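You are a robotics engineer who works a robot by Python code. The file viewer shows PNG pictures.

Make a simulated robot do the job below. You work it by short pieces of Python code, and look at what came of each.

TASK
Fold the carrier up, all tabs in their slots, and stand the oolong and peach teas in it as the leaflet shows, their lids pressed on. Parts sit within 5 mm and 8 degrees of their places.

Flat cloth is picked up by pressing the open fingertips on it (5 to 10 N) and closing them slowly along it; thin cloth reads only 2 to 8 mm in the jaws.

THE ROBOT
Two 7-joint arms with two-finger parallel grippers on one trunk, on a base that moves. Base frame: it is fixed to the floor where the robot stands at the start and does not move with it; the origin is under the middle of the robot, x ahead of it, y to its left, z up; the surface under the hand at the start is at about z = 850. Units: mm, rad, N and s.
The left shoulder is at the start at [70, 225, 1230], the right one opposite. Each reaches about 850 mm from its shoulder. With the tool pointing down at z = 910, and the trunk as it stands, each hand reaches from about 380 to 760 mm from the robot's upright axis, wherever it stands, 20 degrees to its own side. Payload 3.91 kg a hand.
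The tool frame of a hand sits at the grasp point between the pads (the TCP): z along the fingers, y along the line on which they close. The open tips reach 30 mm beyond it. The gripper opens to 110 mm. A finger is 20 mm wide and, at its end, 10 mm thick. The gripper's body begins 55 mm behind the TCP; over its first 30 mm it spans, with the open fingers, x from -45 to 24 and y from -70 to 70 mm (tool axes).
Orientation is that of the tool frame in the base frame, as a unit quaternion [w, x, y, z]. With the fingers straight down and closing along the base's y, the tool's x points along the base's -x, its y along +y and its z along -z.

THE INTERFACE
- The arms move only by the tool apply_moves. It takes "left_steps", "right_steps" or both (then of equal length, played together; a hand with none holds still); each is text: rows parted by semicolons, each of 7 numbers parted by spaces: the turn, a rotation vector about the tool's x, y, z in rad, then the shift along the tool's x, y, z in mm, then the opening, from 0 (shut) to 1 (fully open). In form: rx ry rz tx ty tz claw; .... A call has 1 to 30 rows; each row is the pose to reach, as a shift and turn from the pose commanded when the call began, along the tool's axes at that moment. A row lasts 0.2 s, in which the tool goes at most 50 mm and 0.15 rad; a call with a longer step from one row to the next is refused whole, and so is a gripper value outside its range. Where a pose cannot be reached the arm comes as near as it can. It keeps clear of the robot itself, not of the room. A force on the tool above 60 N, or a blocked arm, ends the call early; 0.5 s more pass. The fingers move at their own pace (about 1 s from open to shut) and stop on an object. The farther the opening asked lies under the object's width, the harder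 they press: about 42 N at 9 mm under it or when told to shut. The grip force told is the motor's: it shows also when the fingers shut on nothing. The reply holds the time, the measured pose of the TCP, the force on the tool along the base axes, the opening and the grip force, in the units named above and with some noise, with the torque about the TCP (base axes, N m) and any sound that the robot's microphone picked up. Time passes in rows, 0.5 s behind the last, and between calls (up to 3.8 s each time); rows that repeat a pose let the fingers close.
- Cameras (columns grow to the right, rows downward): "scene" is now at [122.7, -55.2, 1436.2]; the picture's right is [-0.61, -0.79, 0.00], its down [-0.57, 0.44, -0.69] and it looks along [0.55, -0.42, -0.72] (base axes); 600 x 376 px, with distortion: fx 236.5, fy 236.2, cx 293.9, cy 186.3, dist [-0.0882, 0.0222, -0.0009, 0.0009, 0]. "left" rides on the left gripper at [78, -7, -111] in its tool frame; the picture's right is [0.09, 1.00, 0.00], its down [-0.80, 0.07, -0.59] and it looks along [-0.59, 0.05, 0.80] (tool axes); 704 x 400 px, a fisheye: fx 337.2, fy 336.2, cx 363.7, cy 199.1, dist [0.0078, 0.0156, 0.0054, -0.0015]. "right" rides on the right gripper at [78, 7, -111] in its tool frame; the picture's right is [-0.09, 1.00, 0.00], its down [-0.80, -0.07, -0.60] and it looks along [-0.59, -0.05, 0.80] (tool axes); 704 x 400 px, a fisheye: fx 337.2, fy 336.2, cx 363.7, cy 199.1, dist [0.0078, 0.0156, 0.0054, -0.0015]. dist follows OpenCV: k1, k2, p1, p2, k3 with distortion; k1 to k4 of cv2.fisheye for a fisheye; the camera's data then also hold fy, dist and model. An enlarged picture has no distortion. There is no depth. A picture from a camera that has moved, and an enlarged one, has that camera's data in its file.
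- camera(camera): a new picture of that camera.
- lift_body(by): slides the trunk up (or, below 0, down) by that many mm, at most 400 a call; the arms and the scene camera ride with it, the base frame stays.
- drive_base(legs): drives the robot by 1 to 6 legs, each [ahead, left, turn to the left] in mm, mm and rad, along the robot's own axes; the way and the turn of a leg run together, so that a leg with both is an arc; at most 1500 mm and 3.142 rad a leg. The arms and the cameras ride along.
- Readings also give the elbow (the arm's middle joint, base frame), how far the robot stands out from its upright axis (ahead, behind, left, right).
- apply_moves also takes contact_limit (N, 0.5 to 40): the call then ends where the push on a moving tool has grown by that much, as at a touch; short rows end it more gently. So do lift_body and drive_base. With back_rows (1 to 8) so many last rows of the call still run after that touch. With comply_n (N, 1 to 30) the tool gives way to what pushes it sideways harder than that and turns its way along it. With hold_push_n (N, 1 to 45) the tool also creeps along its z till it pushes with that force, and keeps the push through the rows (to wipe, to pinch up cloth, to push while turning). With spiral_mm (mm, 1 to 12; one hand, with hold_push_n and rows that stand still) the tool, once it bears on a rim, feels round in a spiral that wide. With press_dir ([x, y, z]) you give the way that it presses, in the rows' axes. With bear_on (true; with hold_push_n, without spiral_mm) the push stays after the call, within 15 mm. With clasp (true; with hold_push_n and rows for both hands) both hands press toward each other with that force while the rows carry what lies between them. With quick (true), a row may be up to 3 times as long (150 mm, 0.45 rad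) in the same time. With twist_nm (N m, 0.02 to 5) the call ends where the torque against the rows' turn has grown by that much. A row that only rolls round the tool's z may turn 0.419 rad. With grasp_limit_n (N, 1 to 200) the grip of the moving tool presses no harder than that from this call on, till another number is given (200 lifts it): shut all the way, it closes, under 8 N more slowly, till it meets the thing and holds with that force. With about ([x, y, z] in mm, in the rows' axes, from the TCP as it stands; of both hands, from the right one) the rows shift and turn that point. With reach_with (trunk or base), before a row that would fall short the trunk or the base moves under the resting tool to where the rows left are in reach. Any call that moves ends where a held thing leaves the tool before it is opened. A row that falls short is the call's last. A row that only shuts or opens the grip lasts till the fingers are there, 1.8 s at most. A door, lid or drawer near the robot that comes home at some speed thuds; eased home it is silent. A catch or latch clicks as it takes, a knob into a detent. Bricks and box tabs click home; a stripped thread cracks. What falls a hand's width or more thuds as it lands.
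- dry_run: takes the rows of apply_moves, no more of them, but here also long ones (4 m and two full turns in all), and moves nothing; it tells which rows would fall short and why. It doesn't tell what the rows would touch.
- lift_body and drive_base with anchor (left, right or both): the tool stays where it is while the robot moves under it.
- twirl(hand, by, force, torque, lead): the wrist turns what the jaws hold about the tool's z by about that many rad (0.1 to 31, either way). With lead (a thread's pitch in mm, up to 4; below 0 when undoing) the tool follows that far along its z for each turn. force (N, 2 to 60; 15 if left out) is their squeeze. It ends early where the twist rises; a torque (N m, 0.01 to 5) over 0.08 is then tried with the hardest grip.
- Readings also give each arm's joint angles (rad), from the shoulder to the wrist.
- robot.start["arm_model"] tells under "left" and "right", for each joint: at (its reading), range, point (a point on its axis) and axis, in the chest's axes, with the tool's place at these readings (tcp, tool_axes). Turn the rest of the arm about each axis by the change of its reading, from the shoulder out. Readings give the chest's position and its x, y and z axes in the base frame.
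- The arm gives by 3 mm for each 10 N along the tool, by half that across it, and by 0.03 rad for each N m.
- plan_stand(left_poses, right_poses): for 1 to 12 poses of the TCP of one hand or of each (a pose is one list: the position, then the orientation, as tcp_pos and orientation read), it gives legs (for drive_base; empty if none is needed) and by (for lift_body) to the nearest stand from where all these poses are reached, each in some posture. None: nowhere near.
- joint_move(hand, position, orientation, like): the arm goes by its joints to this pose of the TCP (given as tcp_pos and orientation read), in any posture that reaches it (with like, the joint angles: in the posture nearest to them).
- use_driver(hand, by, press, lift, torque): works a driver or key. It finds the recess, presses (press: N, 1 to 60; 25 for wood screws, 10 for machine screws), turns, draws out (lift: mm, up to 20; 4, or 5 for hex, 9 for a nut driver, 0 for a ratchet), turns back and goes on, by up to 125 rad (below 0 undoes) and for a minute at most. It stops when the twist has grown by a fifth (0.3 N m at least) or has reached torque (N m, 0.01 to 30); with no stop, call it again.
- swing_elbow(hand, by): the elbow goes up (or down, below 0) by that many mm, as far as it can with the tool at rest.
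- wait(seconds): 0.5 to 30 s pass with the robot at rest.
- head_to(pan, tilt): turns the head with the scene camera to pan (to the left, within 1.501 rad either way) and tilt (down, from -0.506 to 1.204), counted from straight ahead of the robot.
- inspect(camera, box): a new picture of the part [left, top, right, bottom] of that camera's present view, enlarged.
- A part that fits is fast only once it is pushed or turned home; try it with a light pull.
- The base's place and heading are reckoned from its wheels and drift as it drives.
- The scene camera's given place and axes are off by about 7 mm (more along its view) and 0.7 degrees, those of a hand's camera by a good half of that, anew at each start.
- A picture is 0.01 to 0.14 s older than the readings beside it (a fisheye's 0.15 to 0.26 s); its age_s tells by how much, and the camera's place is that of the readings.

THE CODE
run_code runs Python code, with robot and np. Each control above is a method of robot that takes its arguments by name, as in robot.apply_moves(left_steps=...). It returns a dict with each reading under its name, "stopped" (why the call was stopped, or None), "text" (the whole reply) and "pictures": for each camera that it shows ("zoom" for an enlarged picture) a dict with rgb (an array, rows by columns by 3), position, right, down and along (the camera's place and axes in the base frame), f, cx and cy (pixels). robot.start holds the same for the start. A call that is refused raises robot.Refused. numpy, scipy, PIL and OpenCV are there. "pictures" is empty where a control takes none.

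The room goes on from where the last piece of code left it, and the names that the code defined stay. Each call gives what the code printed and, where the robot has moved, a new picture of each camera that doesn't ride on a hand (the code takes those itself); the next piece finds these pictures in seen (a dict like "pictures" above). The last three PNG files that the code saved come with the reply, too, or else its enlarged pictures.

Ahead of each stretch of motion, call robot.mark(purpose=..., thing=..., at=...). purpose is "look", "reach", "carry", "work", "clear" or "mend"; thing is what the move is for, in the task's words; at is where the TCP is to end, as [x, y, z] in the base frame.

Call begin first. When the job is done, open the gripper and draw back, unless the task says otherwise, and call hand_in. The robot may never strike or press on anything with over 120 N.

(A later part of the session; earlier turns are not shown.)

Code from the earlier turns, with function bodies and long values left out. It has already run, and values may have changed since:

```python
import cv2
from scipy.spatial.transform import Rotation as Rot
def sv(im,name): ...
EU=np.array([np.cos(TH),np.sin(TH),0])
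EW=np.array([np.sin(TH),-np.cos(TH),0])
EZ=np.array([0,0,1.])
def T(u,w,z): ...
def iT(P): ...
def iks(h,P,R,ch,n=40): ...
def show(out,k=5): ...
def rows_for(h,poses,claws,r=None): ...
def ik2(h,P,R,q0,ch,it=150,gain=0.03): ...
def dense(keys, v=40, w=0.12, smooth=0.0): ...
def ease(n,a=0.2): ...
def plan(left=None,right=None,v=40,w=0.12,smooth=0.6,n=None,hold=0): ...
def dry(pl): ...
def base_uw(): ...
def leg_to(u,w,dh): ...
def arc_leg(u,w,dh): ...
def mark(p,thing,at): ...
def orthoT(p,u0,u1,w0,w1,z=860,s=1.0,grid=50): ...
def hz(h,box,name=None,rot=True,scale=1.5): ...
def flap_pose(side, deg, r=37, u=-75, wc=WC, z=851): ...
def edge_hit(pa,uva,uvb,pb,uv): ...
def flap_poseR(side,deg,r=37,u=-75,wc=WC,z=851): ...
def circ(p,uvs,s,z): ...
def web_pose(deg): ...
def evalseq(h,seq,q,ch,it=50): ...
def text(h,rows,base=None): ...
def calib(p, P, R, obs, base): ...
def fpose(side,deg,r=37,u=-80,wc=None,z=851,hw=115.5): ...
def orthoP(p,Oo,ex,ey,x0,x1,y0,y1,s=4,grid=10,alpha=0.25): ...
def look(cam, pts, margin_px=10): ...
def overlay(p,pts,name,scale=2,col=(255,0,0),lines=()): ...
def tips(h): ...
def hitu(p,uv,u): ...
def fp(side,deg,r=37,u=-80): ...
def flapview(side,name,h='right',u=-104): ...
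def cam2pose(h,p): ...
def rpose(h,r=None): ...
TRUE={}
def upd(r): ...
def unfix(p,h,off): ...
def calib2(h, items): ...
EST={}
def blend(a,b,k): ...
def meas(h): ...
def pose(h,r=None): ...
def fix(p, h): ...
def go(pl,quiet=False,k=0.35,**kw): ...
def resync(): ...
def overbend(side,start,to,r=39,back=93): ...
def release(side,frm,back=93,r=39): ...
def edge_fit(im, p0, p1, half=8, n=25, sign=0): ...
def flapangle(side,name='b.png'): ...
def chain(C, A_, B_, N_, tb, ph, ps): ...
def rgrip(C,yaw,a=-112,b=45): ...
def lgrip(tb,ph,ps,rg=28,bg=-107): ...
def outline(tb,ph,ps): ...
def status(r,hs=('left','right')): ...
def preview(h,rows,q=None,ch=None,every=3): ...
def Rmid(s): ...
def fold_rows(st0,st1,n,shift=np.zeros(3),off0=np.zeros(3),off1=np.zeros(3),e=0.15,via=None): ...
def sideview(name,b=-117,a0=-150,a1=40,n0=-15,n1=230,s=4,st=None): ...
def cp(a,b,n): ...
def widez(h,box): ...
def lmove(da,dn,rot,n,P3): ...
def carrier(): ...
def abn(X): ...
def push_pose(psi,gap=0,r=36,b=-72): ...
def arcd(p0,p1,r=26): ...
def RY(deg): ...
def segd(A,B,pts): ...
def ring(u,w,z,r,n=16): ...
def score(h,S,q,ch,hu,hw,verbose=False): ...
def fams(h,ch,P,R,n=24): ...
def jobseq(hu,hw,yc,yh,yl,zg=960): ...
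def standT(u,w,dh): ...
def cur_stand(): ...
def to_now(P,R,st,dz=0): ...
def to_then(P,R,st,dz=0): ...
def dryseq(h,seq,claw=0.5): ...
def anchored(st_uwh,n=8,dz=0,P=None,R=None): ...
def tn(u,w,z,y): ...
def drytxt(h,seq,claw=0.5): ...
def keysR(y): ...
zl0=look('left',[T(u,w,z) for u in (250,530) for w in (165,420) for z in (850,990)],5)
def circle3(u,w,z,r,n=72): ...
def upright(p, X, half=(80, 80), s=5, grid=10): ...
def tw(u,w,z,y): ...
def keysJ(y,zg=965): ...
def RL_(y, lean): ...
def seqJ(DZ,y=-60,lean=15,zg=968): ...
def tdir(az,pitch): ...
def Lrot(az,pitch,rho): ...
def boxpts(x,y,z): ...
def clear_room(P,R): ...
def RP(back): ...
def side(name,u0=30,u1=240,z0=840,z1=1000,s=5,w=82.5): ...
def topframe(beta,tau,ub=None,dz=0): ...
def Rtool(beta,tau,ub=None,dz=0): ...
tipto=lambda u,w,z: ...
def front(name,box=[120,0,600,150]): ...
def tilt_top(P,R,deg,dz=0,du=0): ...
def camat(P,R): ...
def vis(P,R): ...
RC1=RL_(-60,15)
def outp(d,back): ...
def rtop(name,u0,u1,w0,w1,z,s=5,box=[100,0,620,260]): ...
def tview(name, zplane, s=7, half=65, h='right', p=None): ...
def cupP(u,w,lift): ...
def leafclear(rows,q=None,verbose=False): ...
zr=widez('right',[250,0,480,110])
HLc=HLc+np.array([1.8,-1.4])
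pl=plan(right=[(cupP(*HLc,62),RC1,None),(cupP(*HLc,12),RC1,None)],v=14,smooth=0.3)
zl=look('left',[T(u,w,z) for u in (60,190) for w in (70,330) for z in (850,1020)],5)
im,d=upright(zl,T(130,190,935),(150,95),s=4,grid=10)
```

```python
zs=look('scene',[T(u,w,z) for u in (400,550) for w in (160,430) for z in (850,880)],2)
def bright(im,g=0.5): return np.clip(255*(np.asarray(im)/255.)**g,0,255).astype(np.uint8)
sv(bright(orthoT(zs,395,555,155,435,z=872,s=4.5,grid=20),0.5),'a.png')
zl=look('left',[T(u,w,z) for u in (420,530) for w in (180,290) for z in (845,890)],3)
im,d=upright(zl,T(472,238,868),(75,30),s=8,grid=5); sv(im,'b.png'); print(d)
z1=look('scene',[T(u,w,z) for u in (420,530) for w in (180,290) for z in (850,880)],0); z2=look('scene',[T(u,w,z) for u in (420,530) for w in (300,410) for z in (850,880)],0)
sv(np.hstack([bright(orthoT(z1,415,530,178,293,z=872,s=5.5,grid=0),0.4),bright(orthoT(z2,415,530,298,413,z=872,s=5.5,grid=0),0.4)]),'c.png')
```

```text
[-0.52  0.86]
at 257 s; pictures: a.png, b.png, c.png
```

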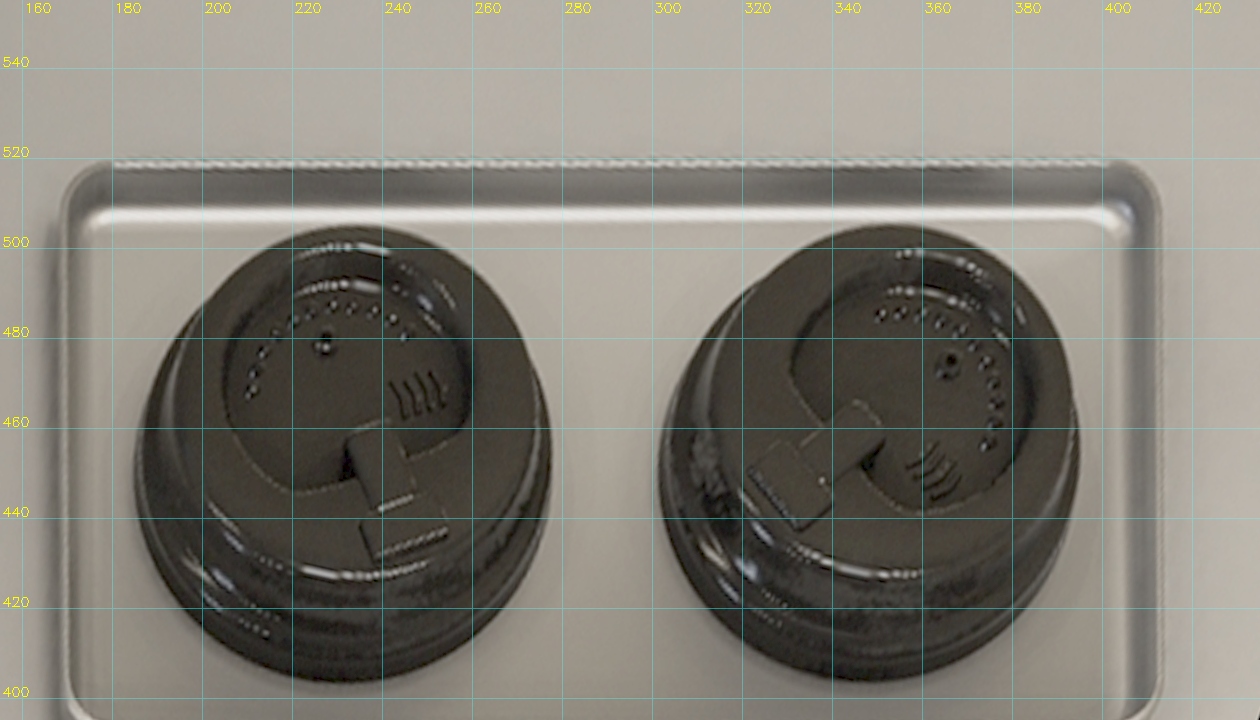

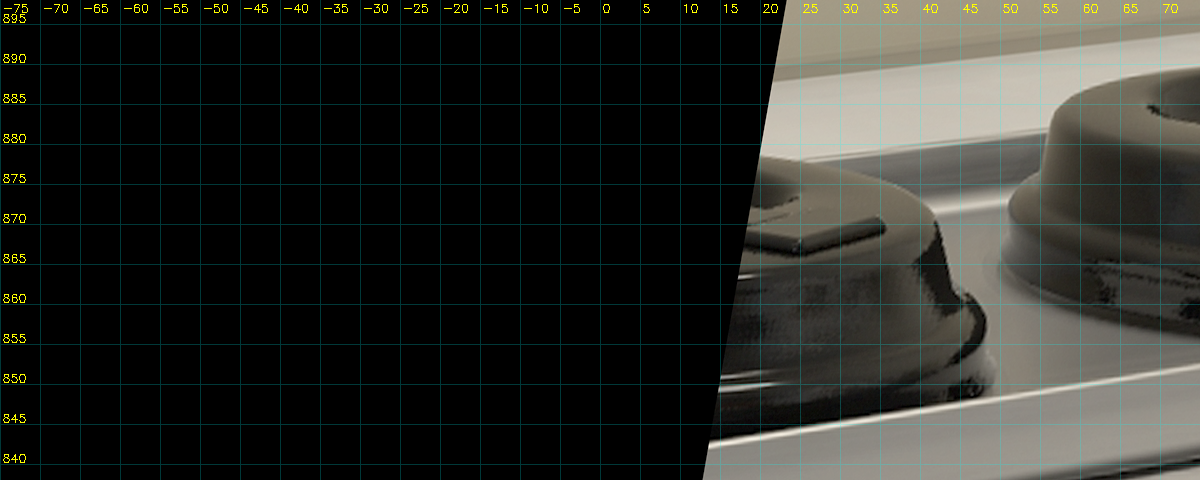

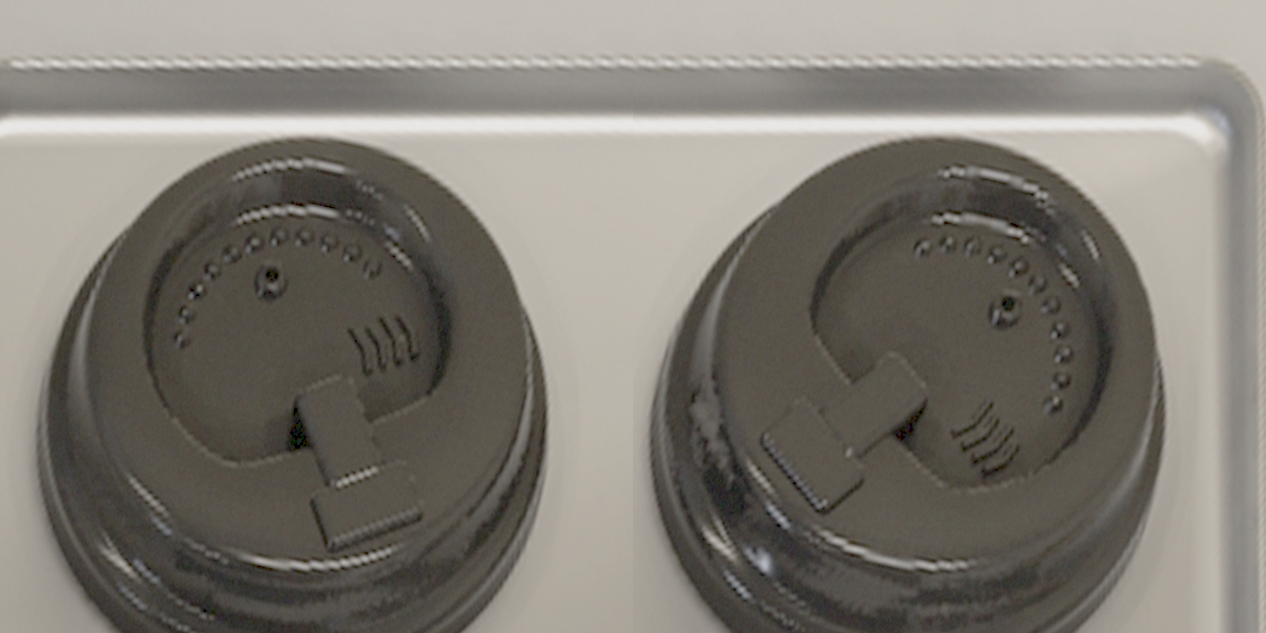

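```python
Pd=cupP(*HLc,2.6)
mark('clear','oolong tea (green cup)',Pd+56*EZ)
r=go({'right':[(Pd,RC1,0.0),(Pd,RC1,1.0)]},k=0.2)
pr=fix(robot.camera(camera='right')['pictures']['right'],'right'); sv(orthoT(pr,70,195,85,210,z=986.5,s=7,grid=10),'a.png')
zl=look('left',[T(u,w,z) for u in (60,190) for w in (70,330) for z in (850,1020)],5)
im,d=upright(zl,T(130,190,935),(150,95),s=4,grid=10); sv(im,'b.png')
L1=np.array([466.5,239.3]); L2=np.array([466.5,357.8])
RL1=RY(-50); Pab=T(*L1,922)
pl=plan(right=[(Pd+58*EZ,RC1,1.0),(T(250,178,1034),RY(-55),1.0),(T(430,230,960),RL1,0.92),(Pab,RL1,0.92)],v=36,smooth=0.4,hold=2)
for (P,R,c) in pl['right']: print(iT(P).round(),round(c,2),'tips',[iT(P+R@np.array([0,s*(c*55+12),30])).round() for s in (-1,1)])
r=dry(pl); print(leafclear(pl['right']))
```

```text
t 257.9 stopped: None
  right uwz [130.6 146.1 978.9] F [-0.1 -0.2 -0.2] M [ 0.02 -0.01 -0.01] w 110.1 g 0.0 q [-0.32  0.51 -0.41  2.12  0.44 -1.79  1.8 ] elb [ -48.  424. 1161.]
  est {'right': array([131.3, 146.1, 978.8])}
[131. 146. 988.] 1.0 tips [array([ 77., 186., 959.]), array([193., 119., 959.])]
[ 132.  146. 1009.] 1.0 tips [array([ 77., 186., 980.]), array([193., 119., 980.])]
[ 139.  148. 1033.] 1.0 tips [array([  85.,  188., 1004.]), array([ 201.,  121., 1004.])]
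[ 169.  156. 1036.] 1.0 tips [array([ 114.,  196., 1007.]), array([ 228.,  126., 1006.])]
[ 202.  165. 1035.] 1.0 tips [array([ 148.,  204., 1005.]), array([ 260.,  131., 1005.])]
[ 235.  174. 1034.] 1.0 tips [array([ 181.,  213., 1004.]), array([ 291.,  137., 1004.])]
[ 268.  183. 1027.] 0.99 tips [array([213., 222., 997.]), array([322., 144., 997.])]
[ 299.  192. 1014.] 0.98 tips [array([246., 231., 984.]), array([352., 153., 984.])]
[ 330.  201. 1001.] 0.96 tips [array([278., 240., 971.]), array([381., 162., 971.])]
[361. 210. 989.] 0.95 tips [array([310., 250., 959.]), array([411., 170., 959.])]
[392. 219. 976.] 0.94 tips [array([342., 259., 946.]), array([441., 179., 946.])]
[422. 228. 962.] 0.92 tips [array([374., 268., 932.]), array([470., 187., 932.])]
[446. 234. 943.] 0.92 tips [array([398., 274., 913.]), array([494., 194., 913.])]
[460. 238. 929.] 0.92 tips [array([412., 278., 899.]), array([508., 197., 899.])]
[466. 239. 922.] 0.92 tips [array([419., 280., 892.]), array([514., 199., 892.])]
[466. 239. 922.] 0.92 tips [array([419., 280., 892.]), array([514., 199., 892.])]
[466. 239. 922.] 0.92 tips [array([419., 280., 892.]), array([514., 199., 892.])]
dry(17 rows): every row is in reach
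(array([208., 208., 208., 213., 212., 206., 196., 186., 178., 171., 166., 162., 161., 162., 163., 163., 163.]), array([ 0.58,  0.31,  0.49,  0.76,  0.19, -1.4 ,  0.75]))
at 258 s; pictures: scene, a.png, b.png
```

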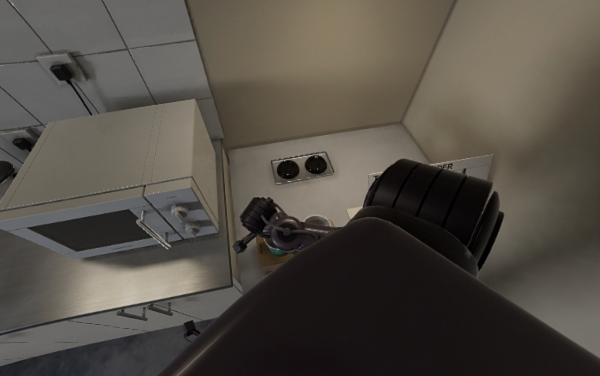

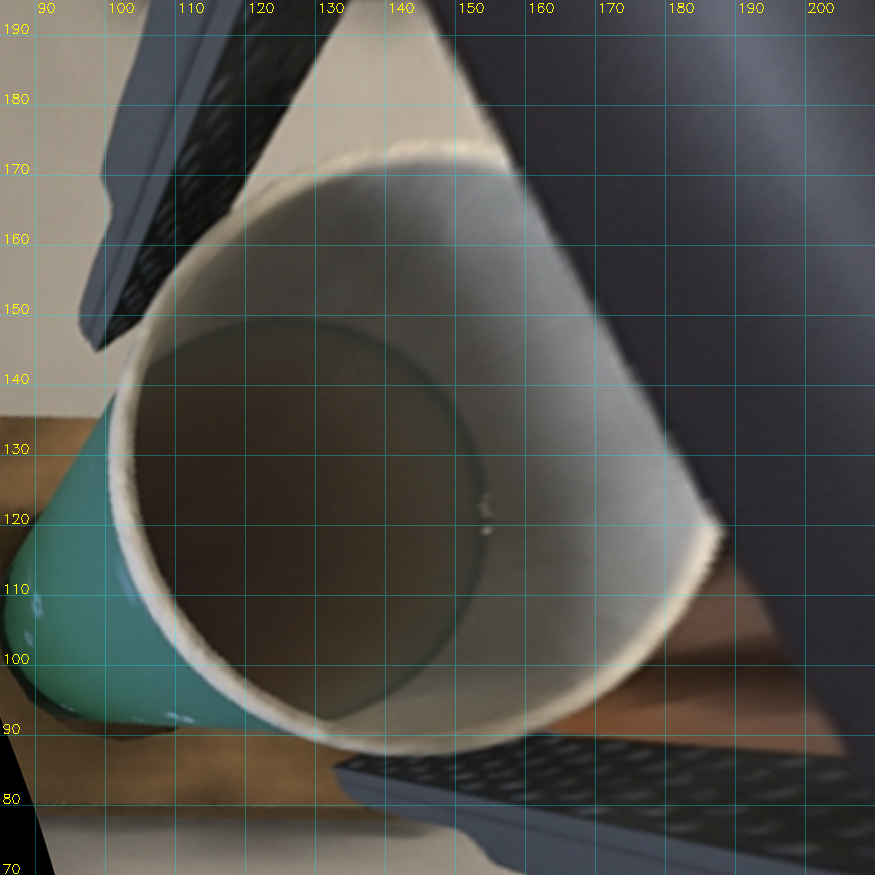

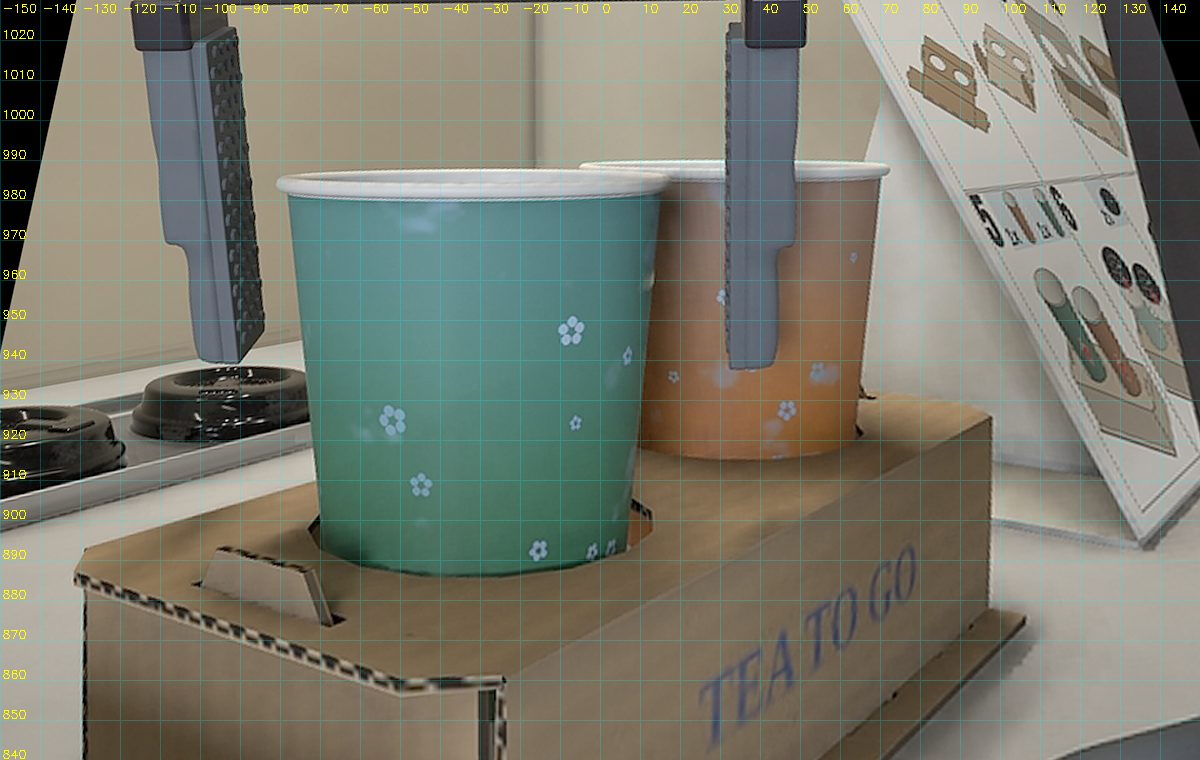

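```python
RG=np.array([131.1,144.8])
mark('reach','lid for the oolong tea',Pab)
r=go(pl,k=0.3)
```

```text
t 263.4 stopped: None
  right uwz [466.3 240.  921.1] F [ 0.4 -0.5 -0.7] M [-0.02 -0.02 -0.02] w 101.2 g 0.1 q [ 0.56  0.29  0.5   0.8   0.26 -1.41  0.68] elb [ 113.  248. 1189.]
  * left_mean force : [-0.15  0.02 -0.14]
  * right_mean force : [-0.01  0.06 -0.02]
  est {'right': array([466.4, 239.4, 922. ])}
at 263 s; pictures: scene
```

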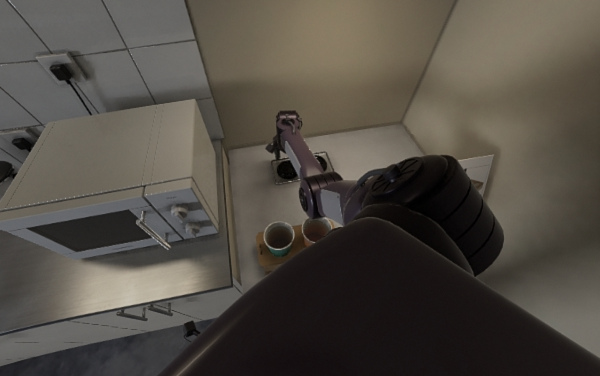

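```python
zr=look('right',list(circle3(*L1,851,62,8))+list(circle3(*L1,873,50,8)),2)
sv(bright(zr['rgb'],0.6),'a.png')
sv(np.hstack([bright(orthoT(zr,405,530,177,302,z=872,s=5.5,grid=10),0.55),bright(orthoT(zr,405,530,177,302,z=851.5,s=5.5,grid=10),0.55)]),'b.png'); print(iT(zr['position']))
im,d=upright(zl0,T(*L1,865),(70,25),s=9,grid=5); sv(im,'c.png')
```

```text
[ 423.81  182.84 1023.47]
at 263 s; pictures: a.png, b.png, c.png
```

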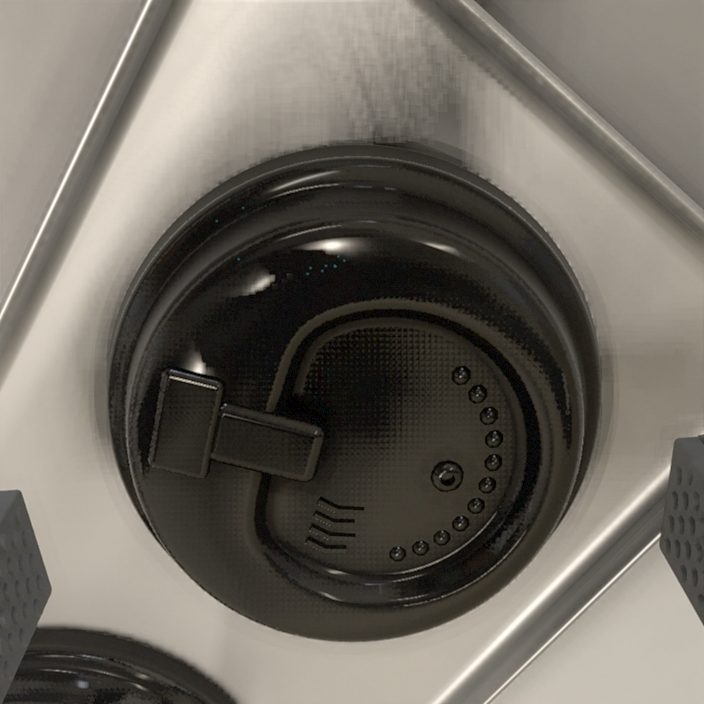

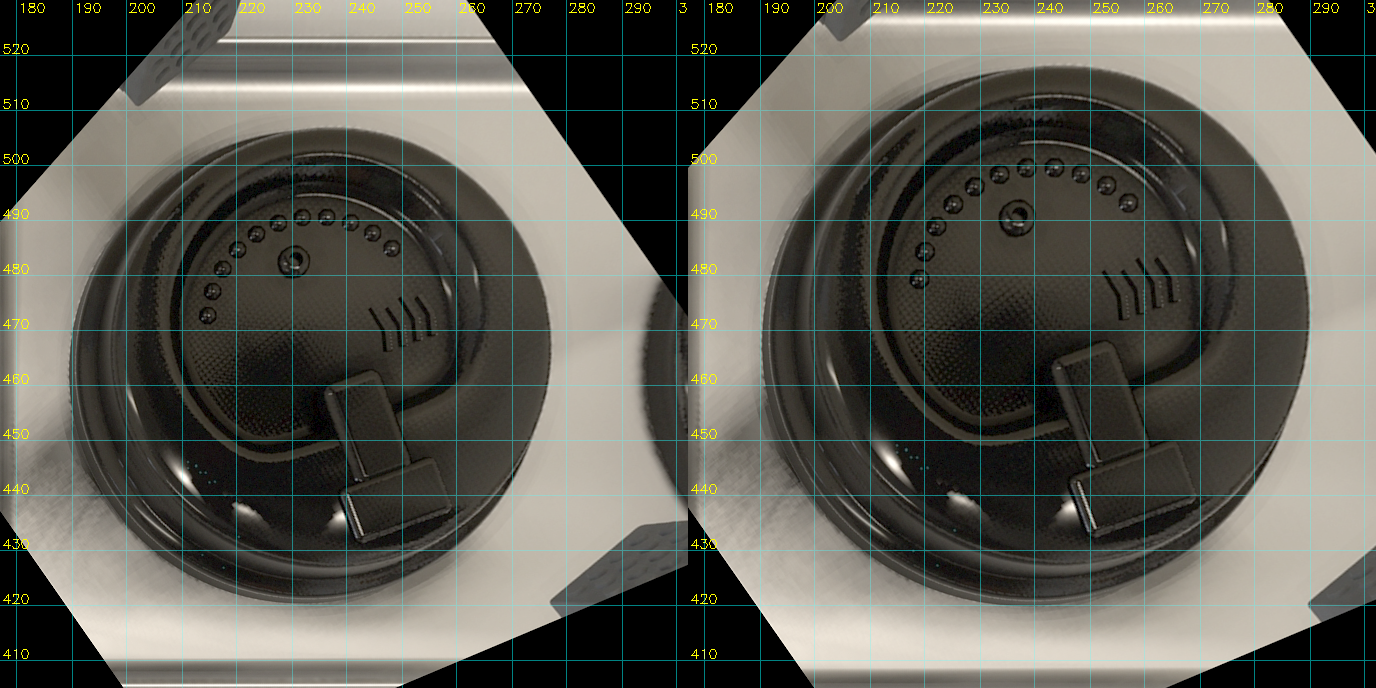

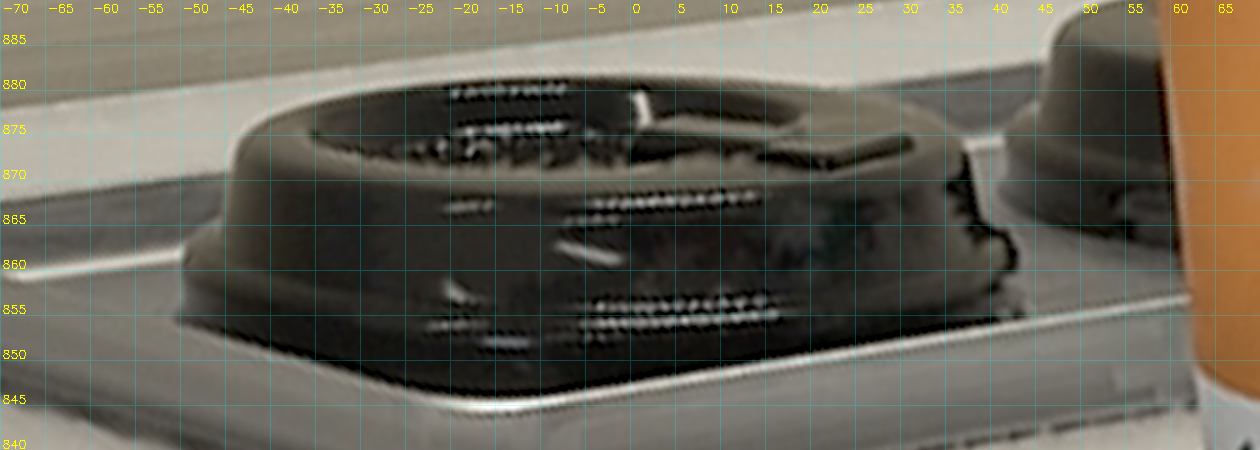

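```python
L1=np.array([467.2,237.6]); Pg=T(*L1,892.5)
mark('reach','lid for the oolong tea',Pg)
pl=plan(right=[(Pg,RL1,0.9)],v=12)
pl['right']+=[(Pg,RL1,0.9),(Pg,RL1,0.0)]
r=go(pl,k=0.2,grasp_limit_n=8)
```

```text
t 267.7 stopped: None
  right uwz [466.1 238.5 893.6] F [0.3 0.8 1.8] M [ 0.01 -0.   -0.03] w 84.1 g 8.9 q [ 0.6   0.3   0.51  0.65  0.24 -1.3   0.7 ] elb [ 124.  250. 1198.]
  * left_mean force : [0.16 0.01 0.01]
  * right_mean force : [-0.12  0.02  1.14]
  est {'right': array([467.1, 237.7, 892.8])}
at 268 s; pictures: scene
```

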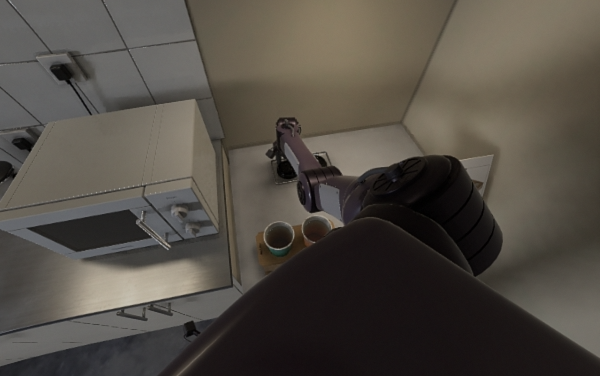

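```python
zr=widez('right',[215,20,505,260]); sv(bright(cv2.resize(np.asarray(zr['rgb']).astype(np.uint8),None,fx=1.5,fy=1.5),0.6),'a.png')
X,x_,y_=tview('b.png',852.0,p=zr); print(iT(X))
zl=look('left',[T(u,w,z) for u in (420,530) for w in (180,290) for z in (845,950)],3)
im,d=upright(zl,T(*L1,885),(75,45),s=7,grid=5); sv(im,'c.png')
```

```text
[467.06 237.71 852.  ]
at 268 s; pictures: a.png, b.png, c.png
```

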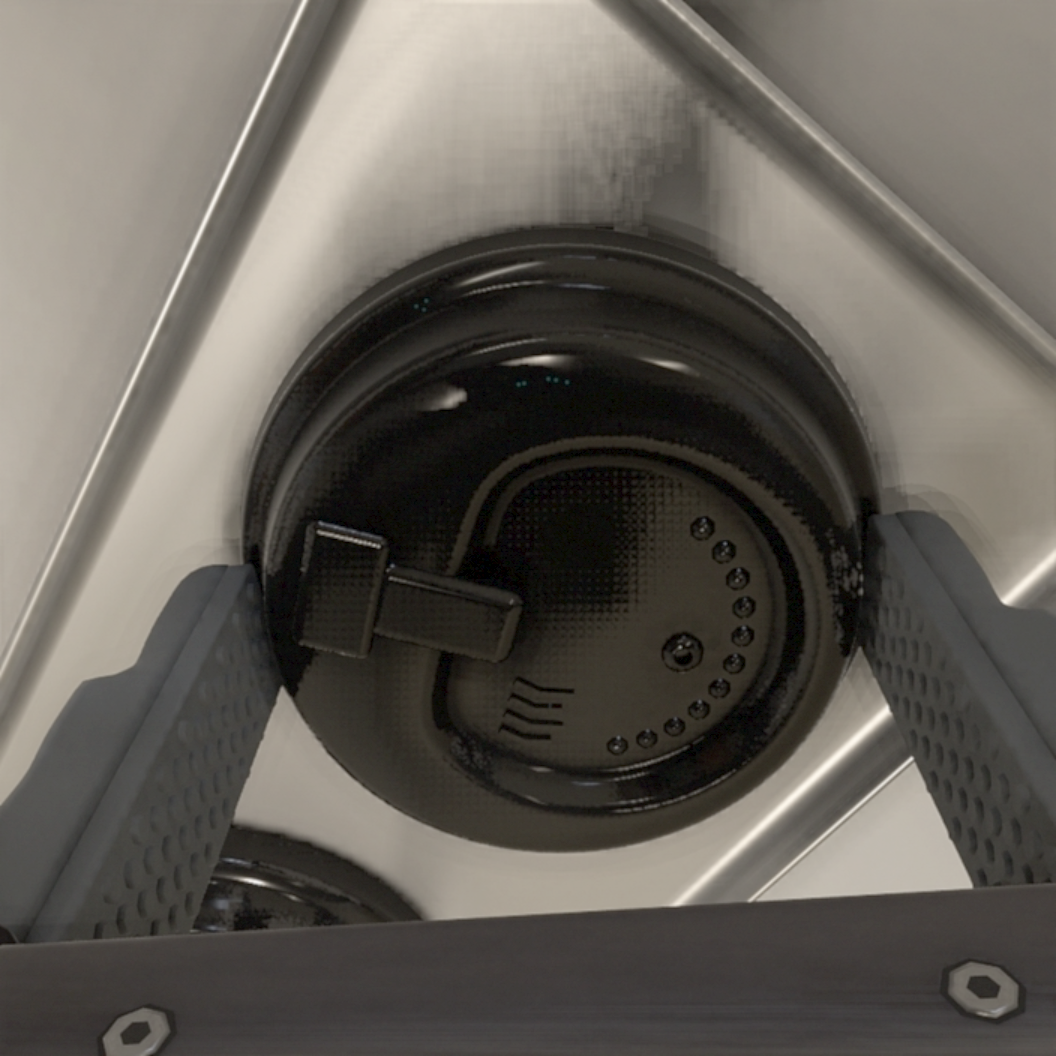

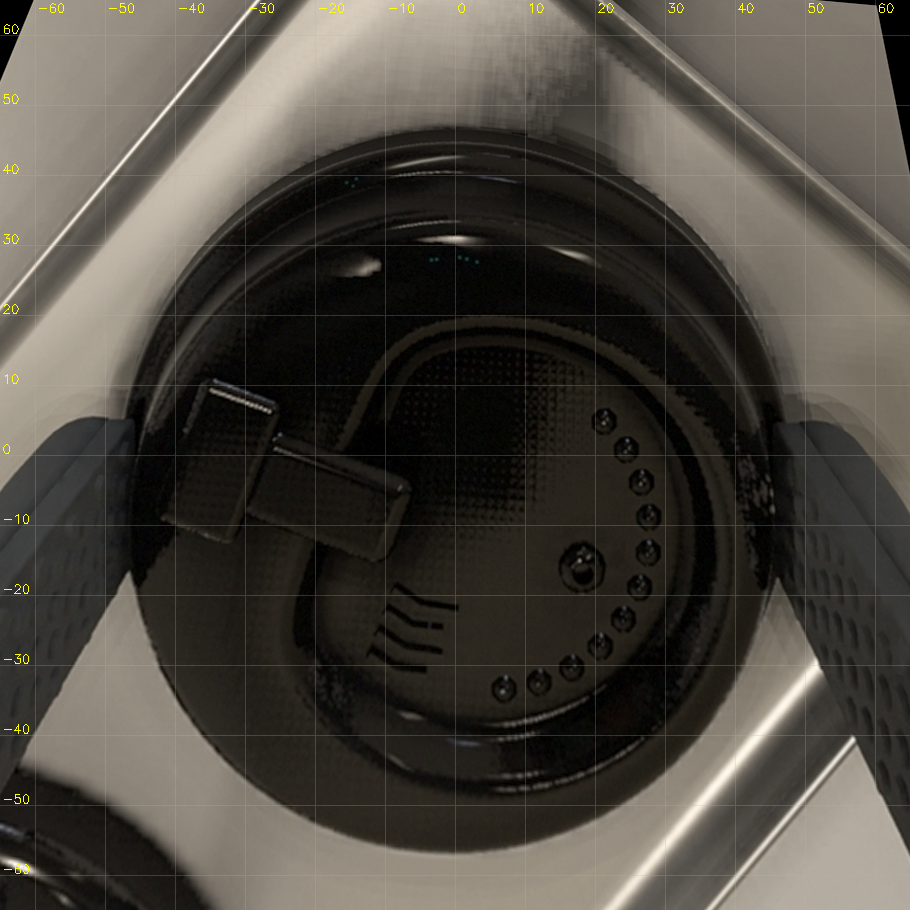

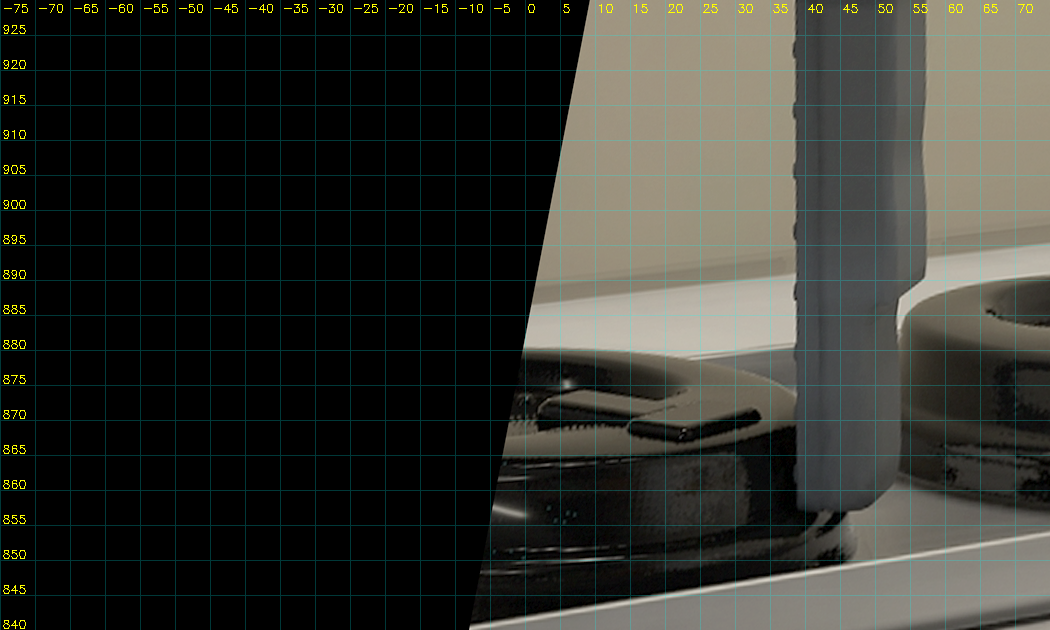

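```python
RP1=RY(-70.8); Ph=T(*RG,1035)
pl=plan(right=[(T(462,236,930),RL1,None),(T(400,215,1000),RY(-57),None),(T(280,178,1041),RY(-66),None),(T(160,149,1041),RP1,None),(Ph,RP1,None)],v=36,smooth=0.5,hold=2)
print([tuple(map(float,iT(P).round())) for P,R,c in pl['right']]); r=dry(pl)
mark('carry','lid for the oolong tea',T(*RG,1022))
if 'every row' in r['text']: r=go(pl,k=0.2)
```

```text
[(465.0, 237.0, 902.0), (460.0, 235.0, 924.0), (443.0, 230.0, 951.0), (420.0, 222.0, 977.0), (395.0, 213.0, 999.0), (363.0, 204.0, 1012.0), (331.0, 194.0, 1024.0), (298.0, 184.0, 1034.0), (265.0, 175.0, 1040.0), (230.0, 166.0, 1041.0), (196.0, 158.0, 1041.0), (163.0, 150.0, 1040.0), (141.0, 146.0, 1037.0), (131.0, 145.0, 1035.0), (131.0, 145.0, 1035.0), (131.0, 145.0, 1035.0)]
dry(16 rows): every row is in reach
t 271.6 stopped: None
  right uwz [ 131.2  143.9 1034. ] F [ 0.1  0.2 -0.2] M [0.02 0.03 0.  ] w 83.8 g 7.7 q [-0.39  0.29 -0.16  2.28  0.65 -1.9   1.51] elb [-103.  393. 1148.]
  * left_mean force : [ 0.18 -0.1  -0.05]
  * right_mean force : [ 0.06  0.03 -0.13]
  est {'right': array([ 131.2,  144.6, 1034.9])}
at 272 s; pictures: scene
```

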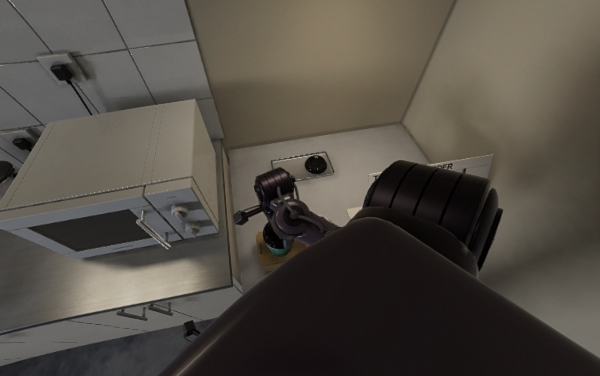

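```python
def lidcheck(Cc,name1='a.png',name2='b.png'):
    zl=look('left',list(circle3(*Cc,965,58,8))+list(circle3(*Cc,1025,58,8)),2)
    im,d=upright(zl,T(*Cc,995),(65,32),s=9,grid=5); sv(im,name1); print('side dir',d)
    zr=widez('right',[215,20,505,260]); sv(bright(cv2.resize(np.asarray(zr['rgb']).astype(np.uint8),None,fx=1.5,fy=1.5),0.6),name2)
    return zl,zr
zl,zr=lidcheck(RG)
X,x_,y_=tview('c.png',986.5,p=zr); print(iT(X),[x_@EU,x_@EW],[y_@EU,y_@EW])
```

```text
side dir [-0.77  0.64]
[131.16 144.59 986.5 ] [np.float64(-0.32937431721973265), np.float64(-0.9441994276401755)] [np.float64(0.9441994276401755), np.float64(-0.32937431721973265)]
at 272 s; pictures: a.png, b.png, c.png
```

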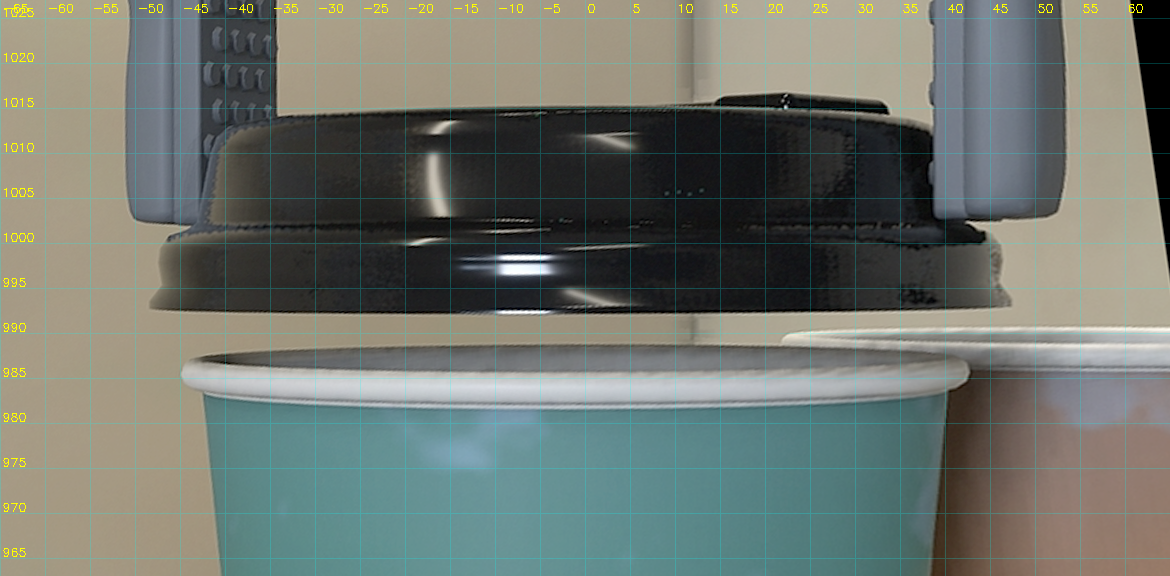

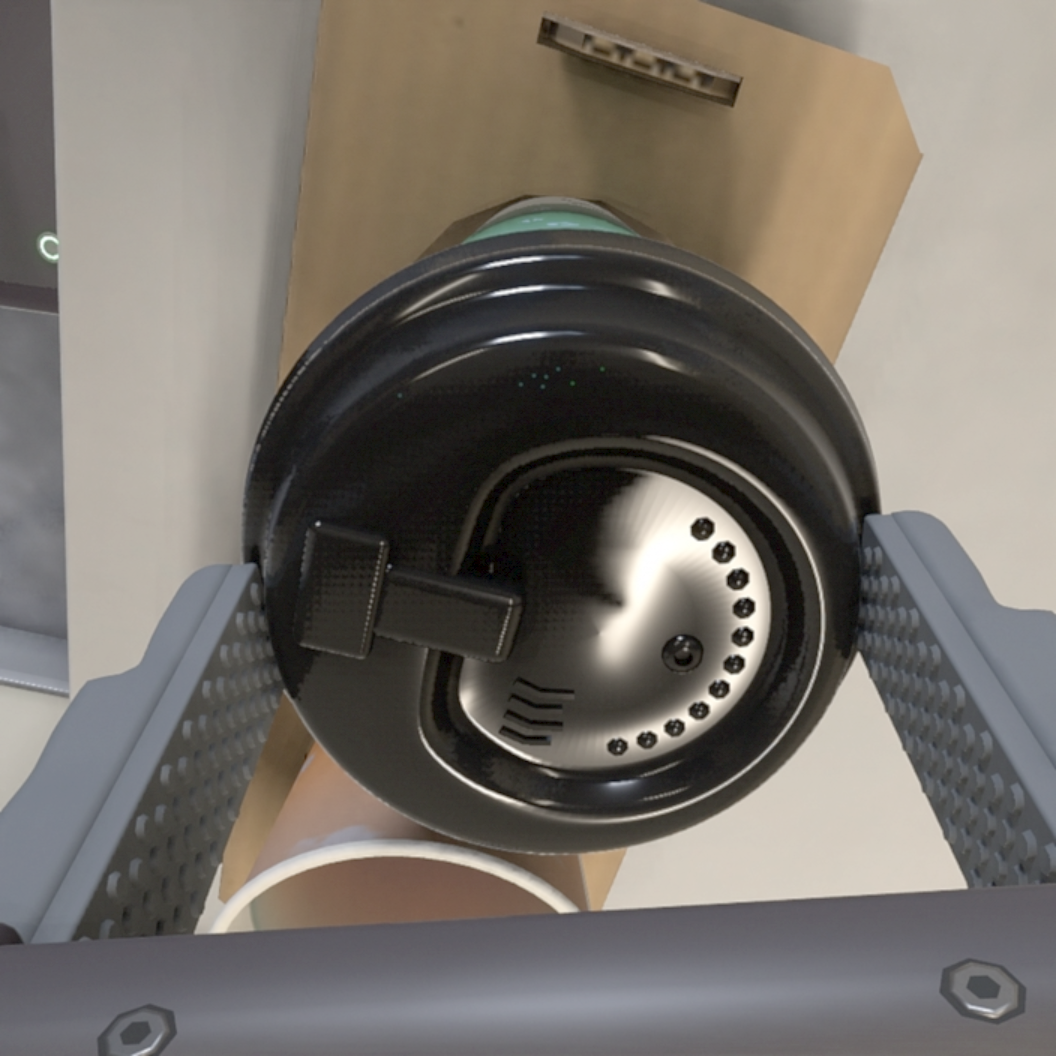

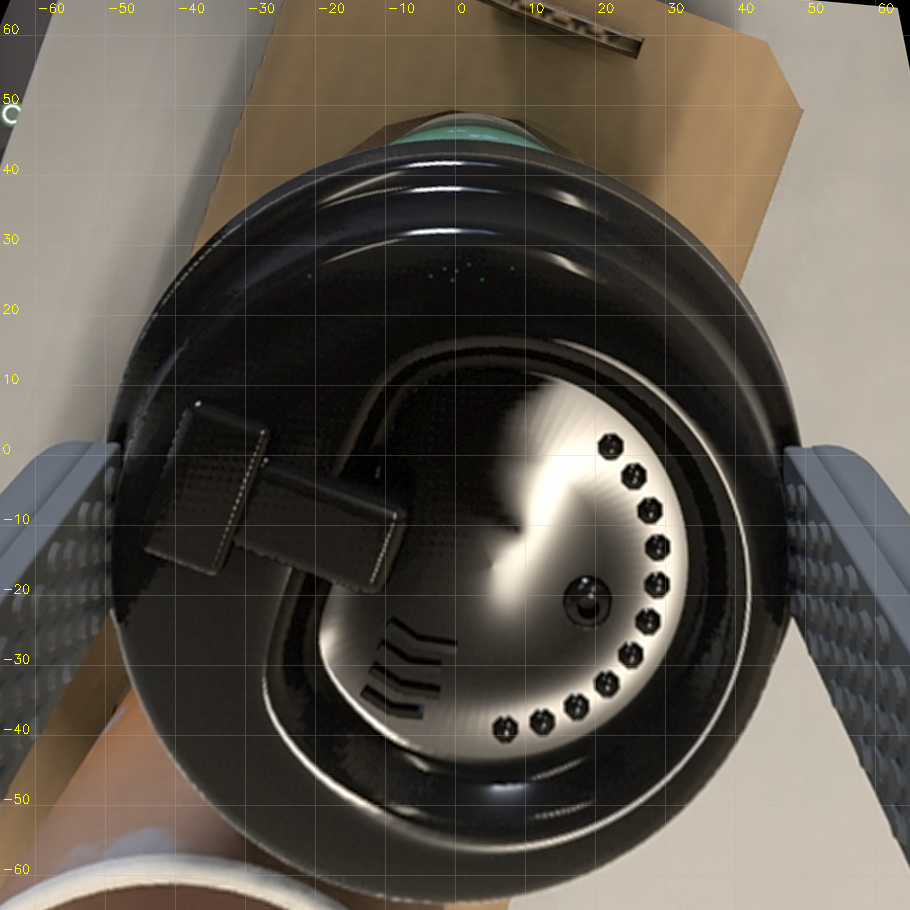

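```python
RG2=RG+np.array([0.4,-0.3])
mark('work','lid on the oolong tea',T(*RG2,1020))
r=go(plan(right=[(T(*RG2,1019),RP1,None)],n=6),k=0.2,contact_limit=4)
print(r['text'][:300])
zl,zr=lidcheck(RG)
```

```text
t 273.1 stopped: stopped in row 5 (right hand): the force on the tool changed by as much as was asked; the commanded pose now lies on the row's line, as far along as the tool got
  right uwz [ 132.7  144.6 1027.4] F [-0.7  0.1  1.2] M [ 0.02 -0.05 -0.01] w 83.5 g 7.5 q [-0.39  0.27 -0.16  2.26  0.66 -1.88  1.5 ] elb [-106.  390. 1143.]
  * stopped in row 5 (right hand) : the force on the tool changed by as much as was asked; the commanded pose now lies on the row's line, as far along as the tool got
  est {'right': array([ 132.5,  144.1, 1027.4])}
t: 273.1
left_tcp_pos: [286.8, 0.4, 929.8]
left_orientation: [0.419, 0.845, 0.226, 0.243]
left_wrist_force: [-0.2, 0.2, 0.6]
left_ft_torque: [-0.02, 0.01, -0.02]
left_gripper_width: 0.0
left_grasp_force: 6.6
left_joint angles: [0.387, 0.731, -1.682, 1.857, 0.202, -0.206, -1.363]
left_elbow: [1.9, 38
side dir [-0.77  0.64]
at 273 s; pictures: scene, a.png, b.png
```

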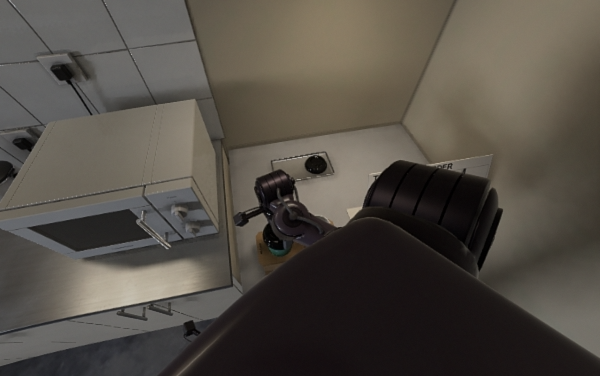

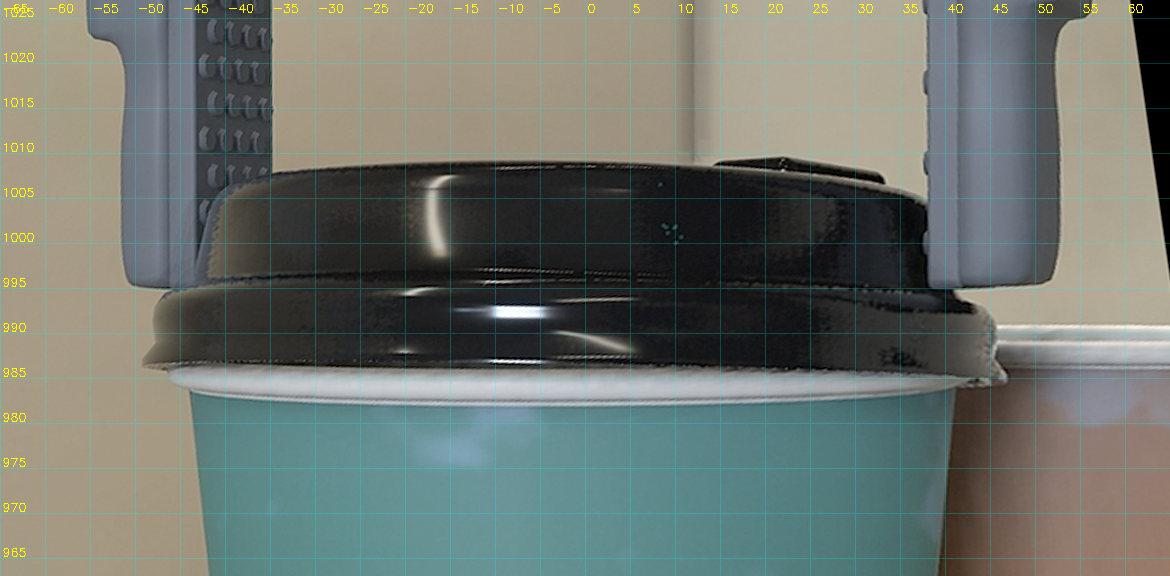

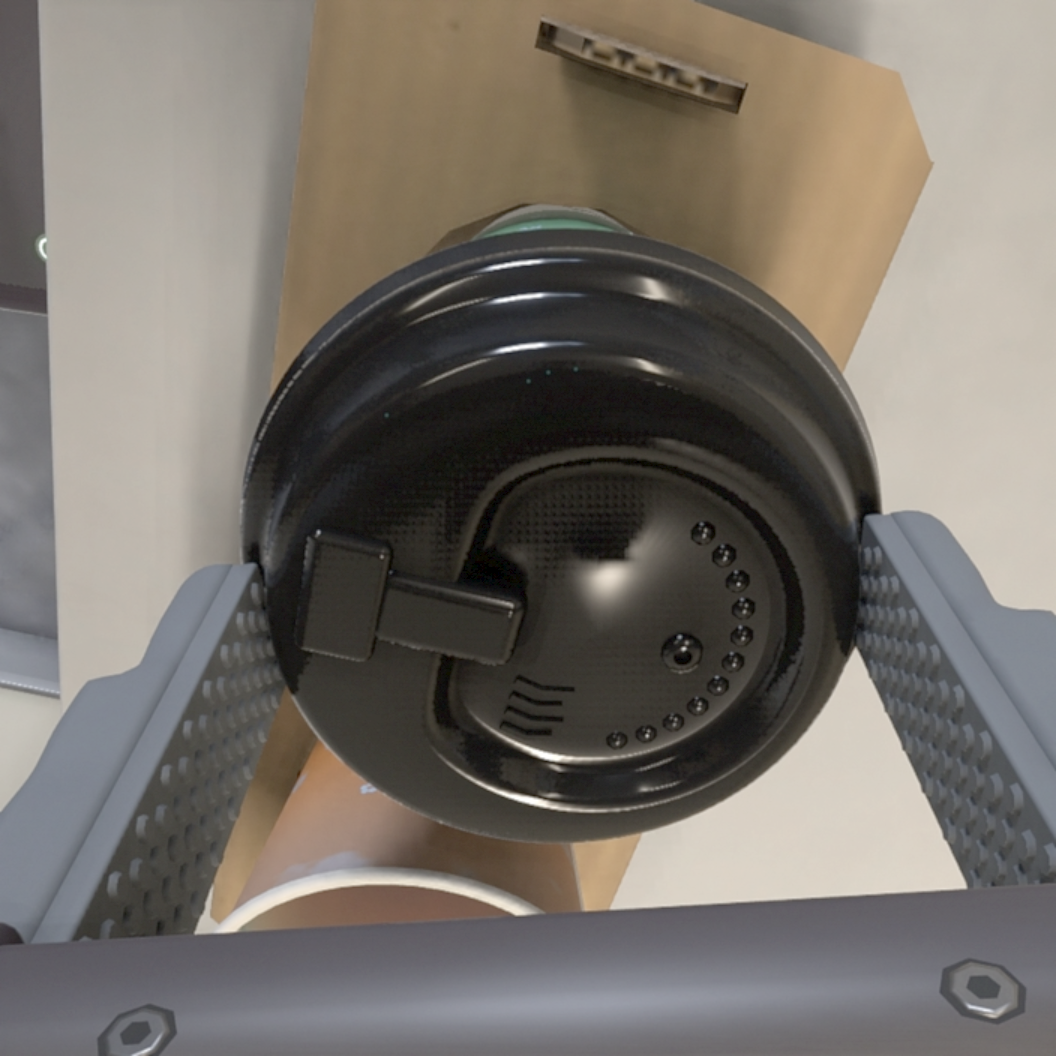

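```python
zs=look('scene',list(circle3(*RG,910,60,8))+list(circle3(*RG,1010,60,8)),1)
sv(bright(cv2.resize(np.asarray(zs['rgb']).astype(np.uint8),None,fx=2,fy=2,interpolation=cv2.INTER_CUBIC),0.6),'a.png')
zq=widez('right',[300,40,410,120])
X,x_,y_=tview('b.png',877.4,s=9,half=50,p=zq); print(iT(X),iT(TRUE['right'][0]),np.degrees(Rot.from_matrix(TRUE['right'][1]@EST['right'][1].T).as_rotvec()))
zl2=look('left',list(circle3(*RG,900,50,8))+list(circle3(*RG,1010,50,8)),2)
im,d=upright(zl2,T(*RG,950),(60,62),s=8,grid=5); sv(im,'c.png')
```

```text
[131.95 143.83 877.4 ] [ 132.    143.17 1027.33] [-0.02  0.    0.03]
at 273 s; pictures: a.png, b.png, c.png
```

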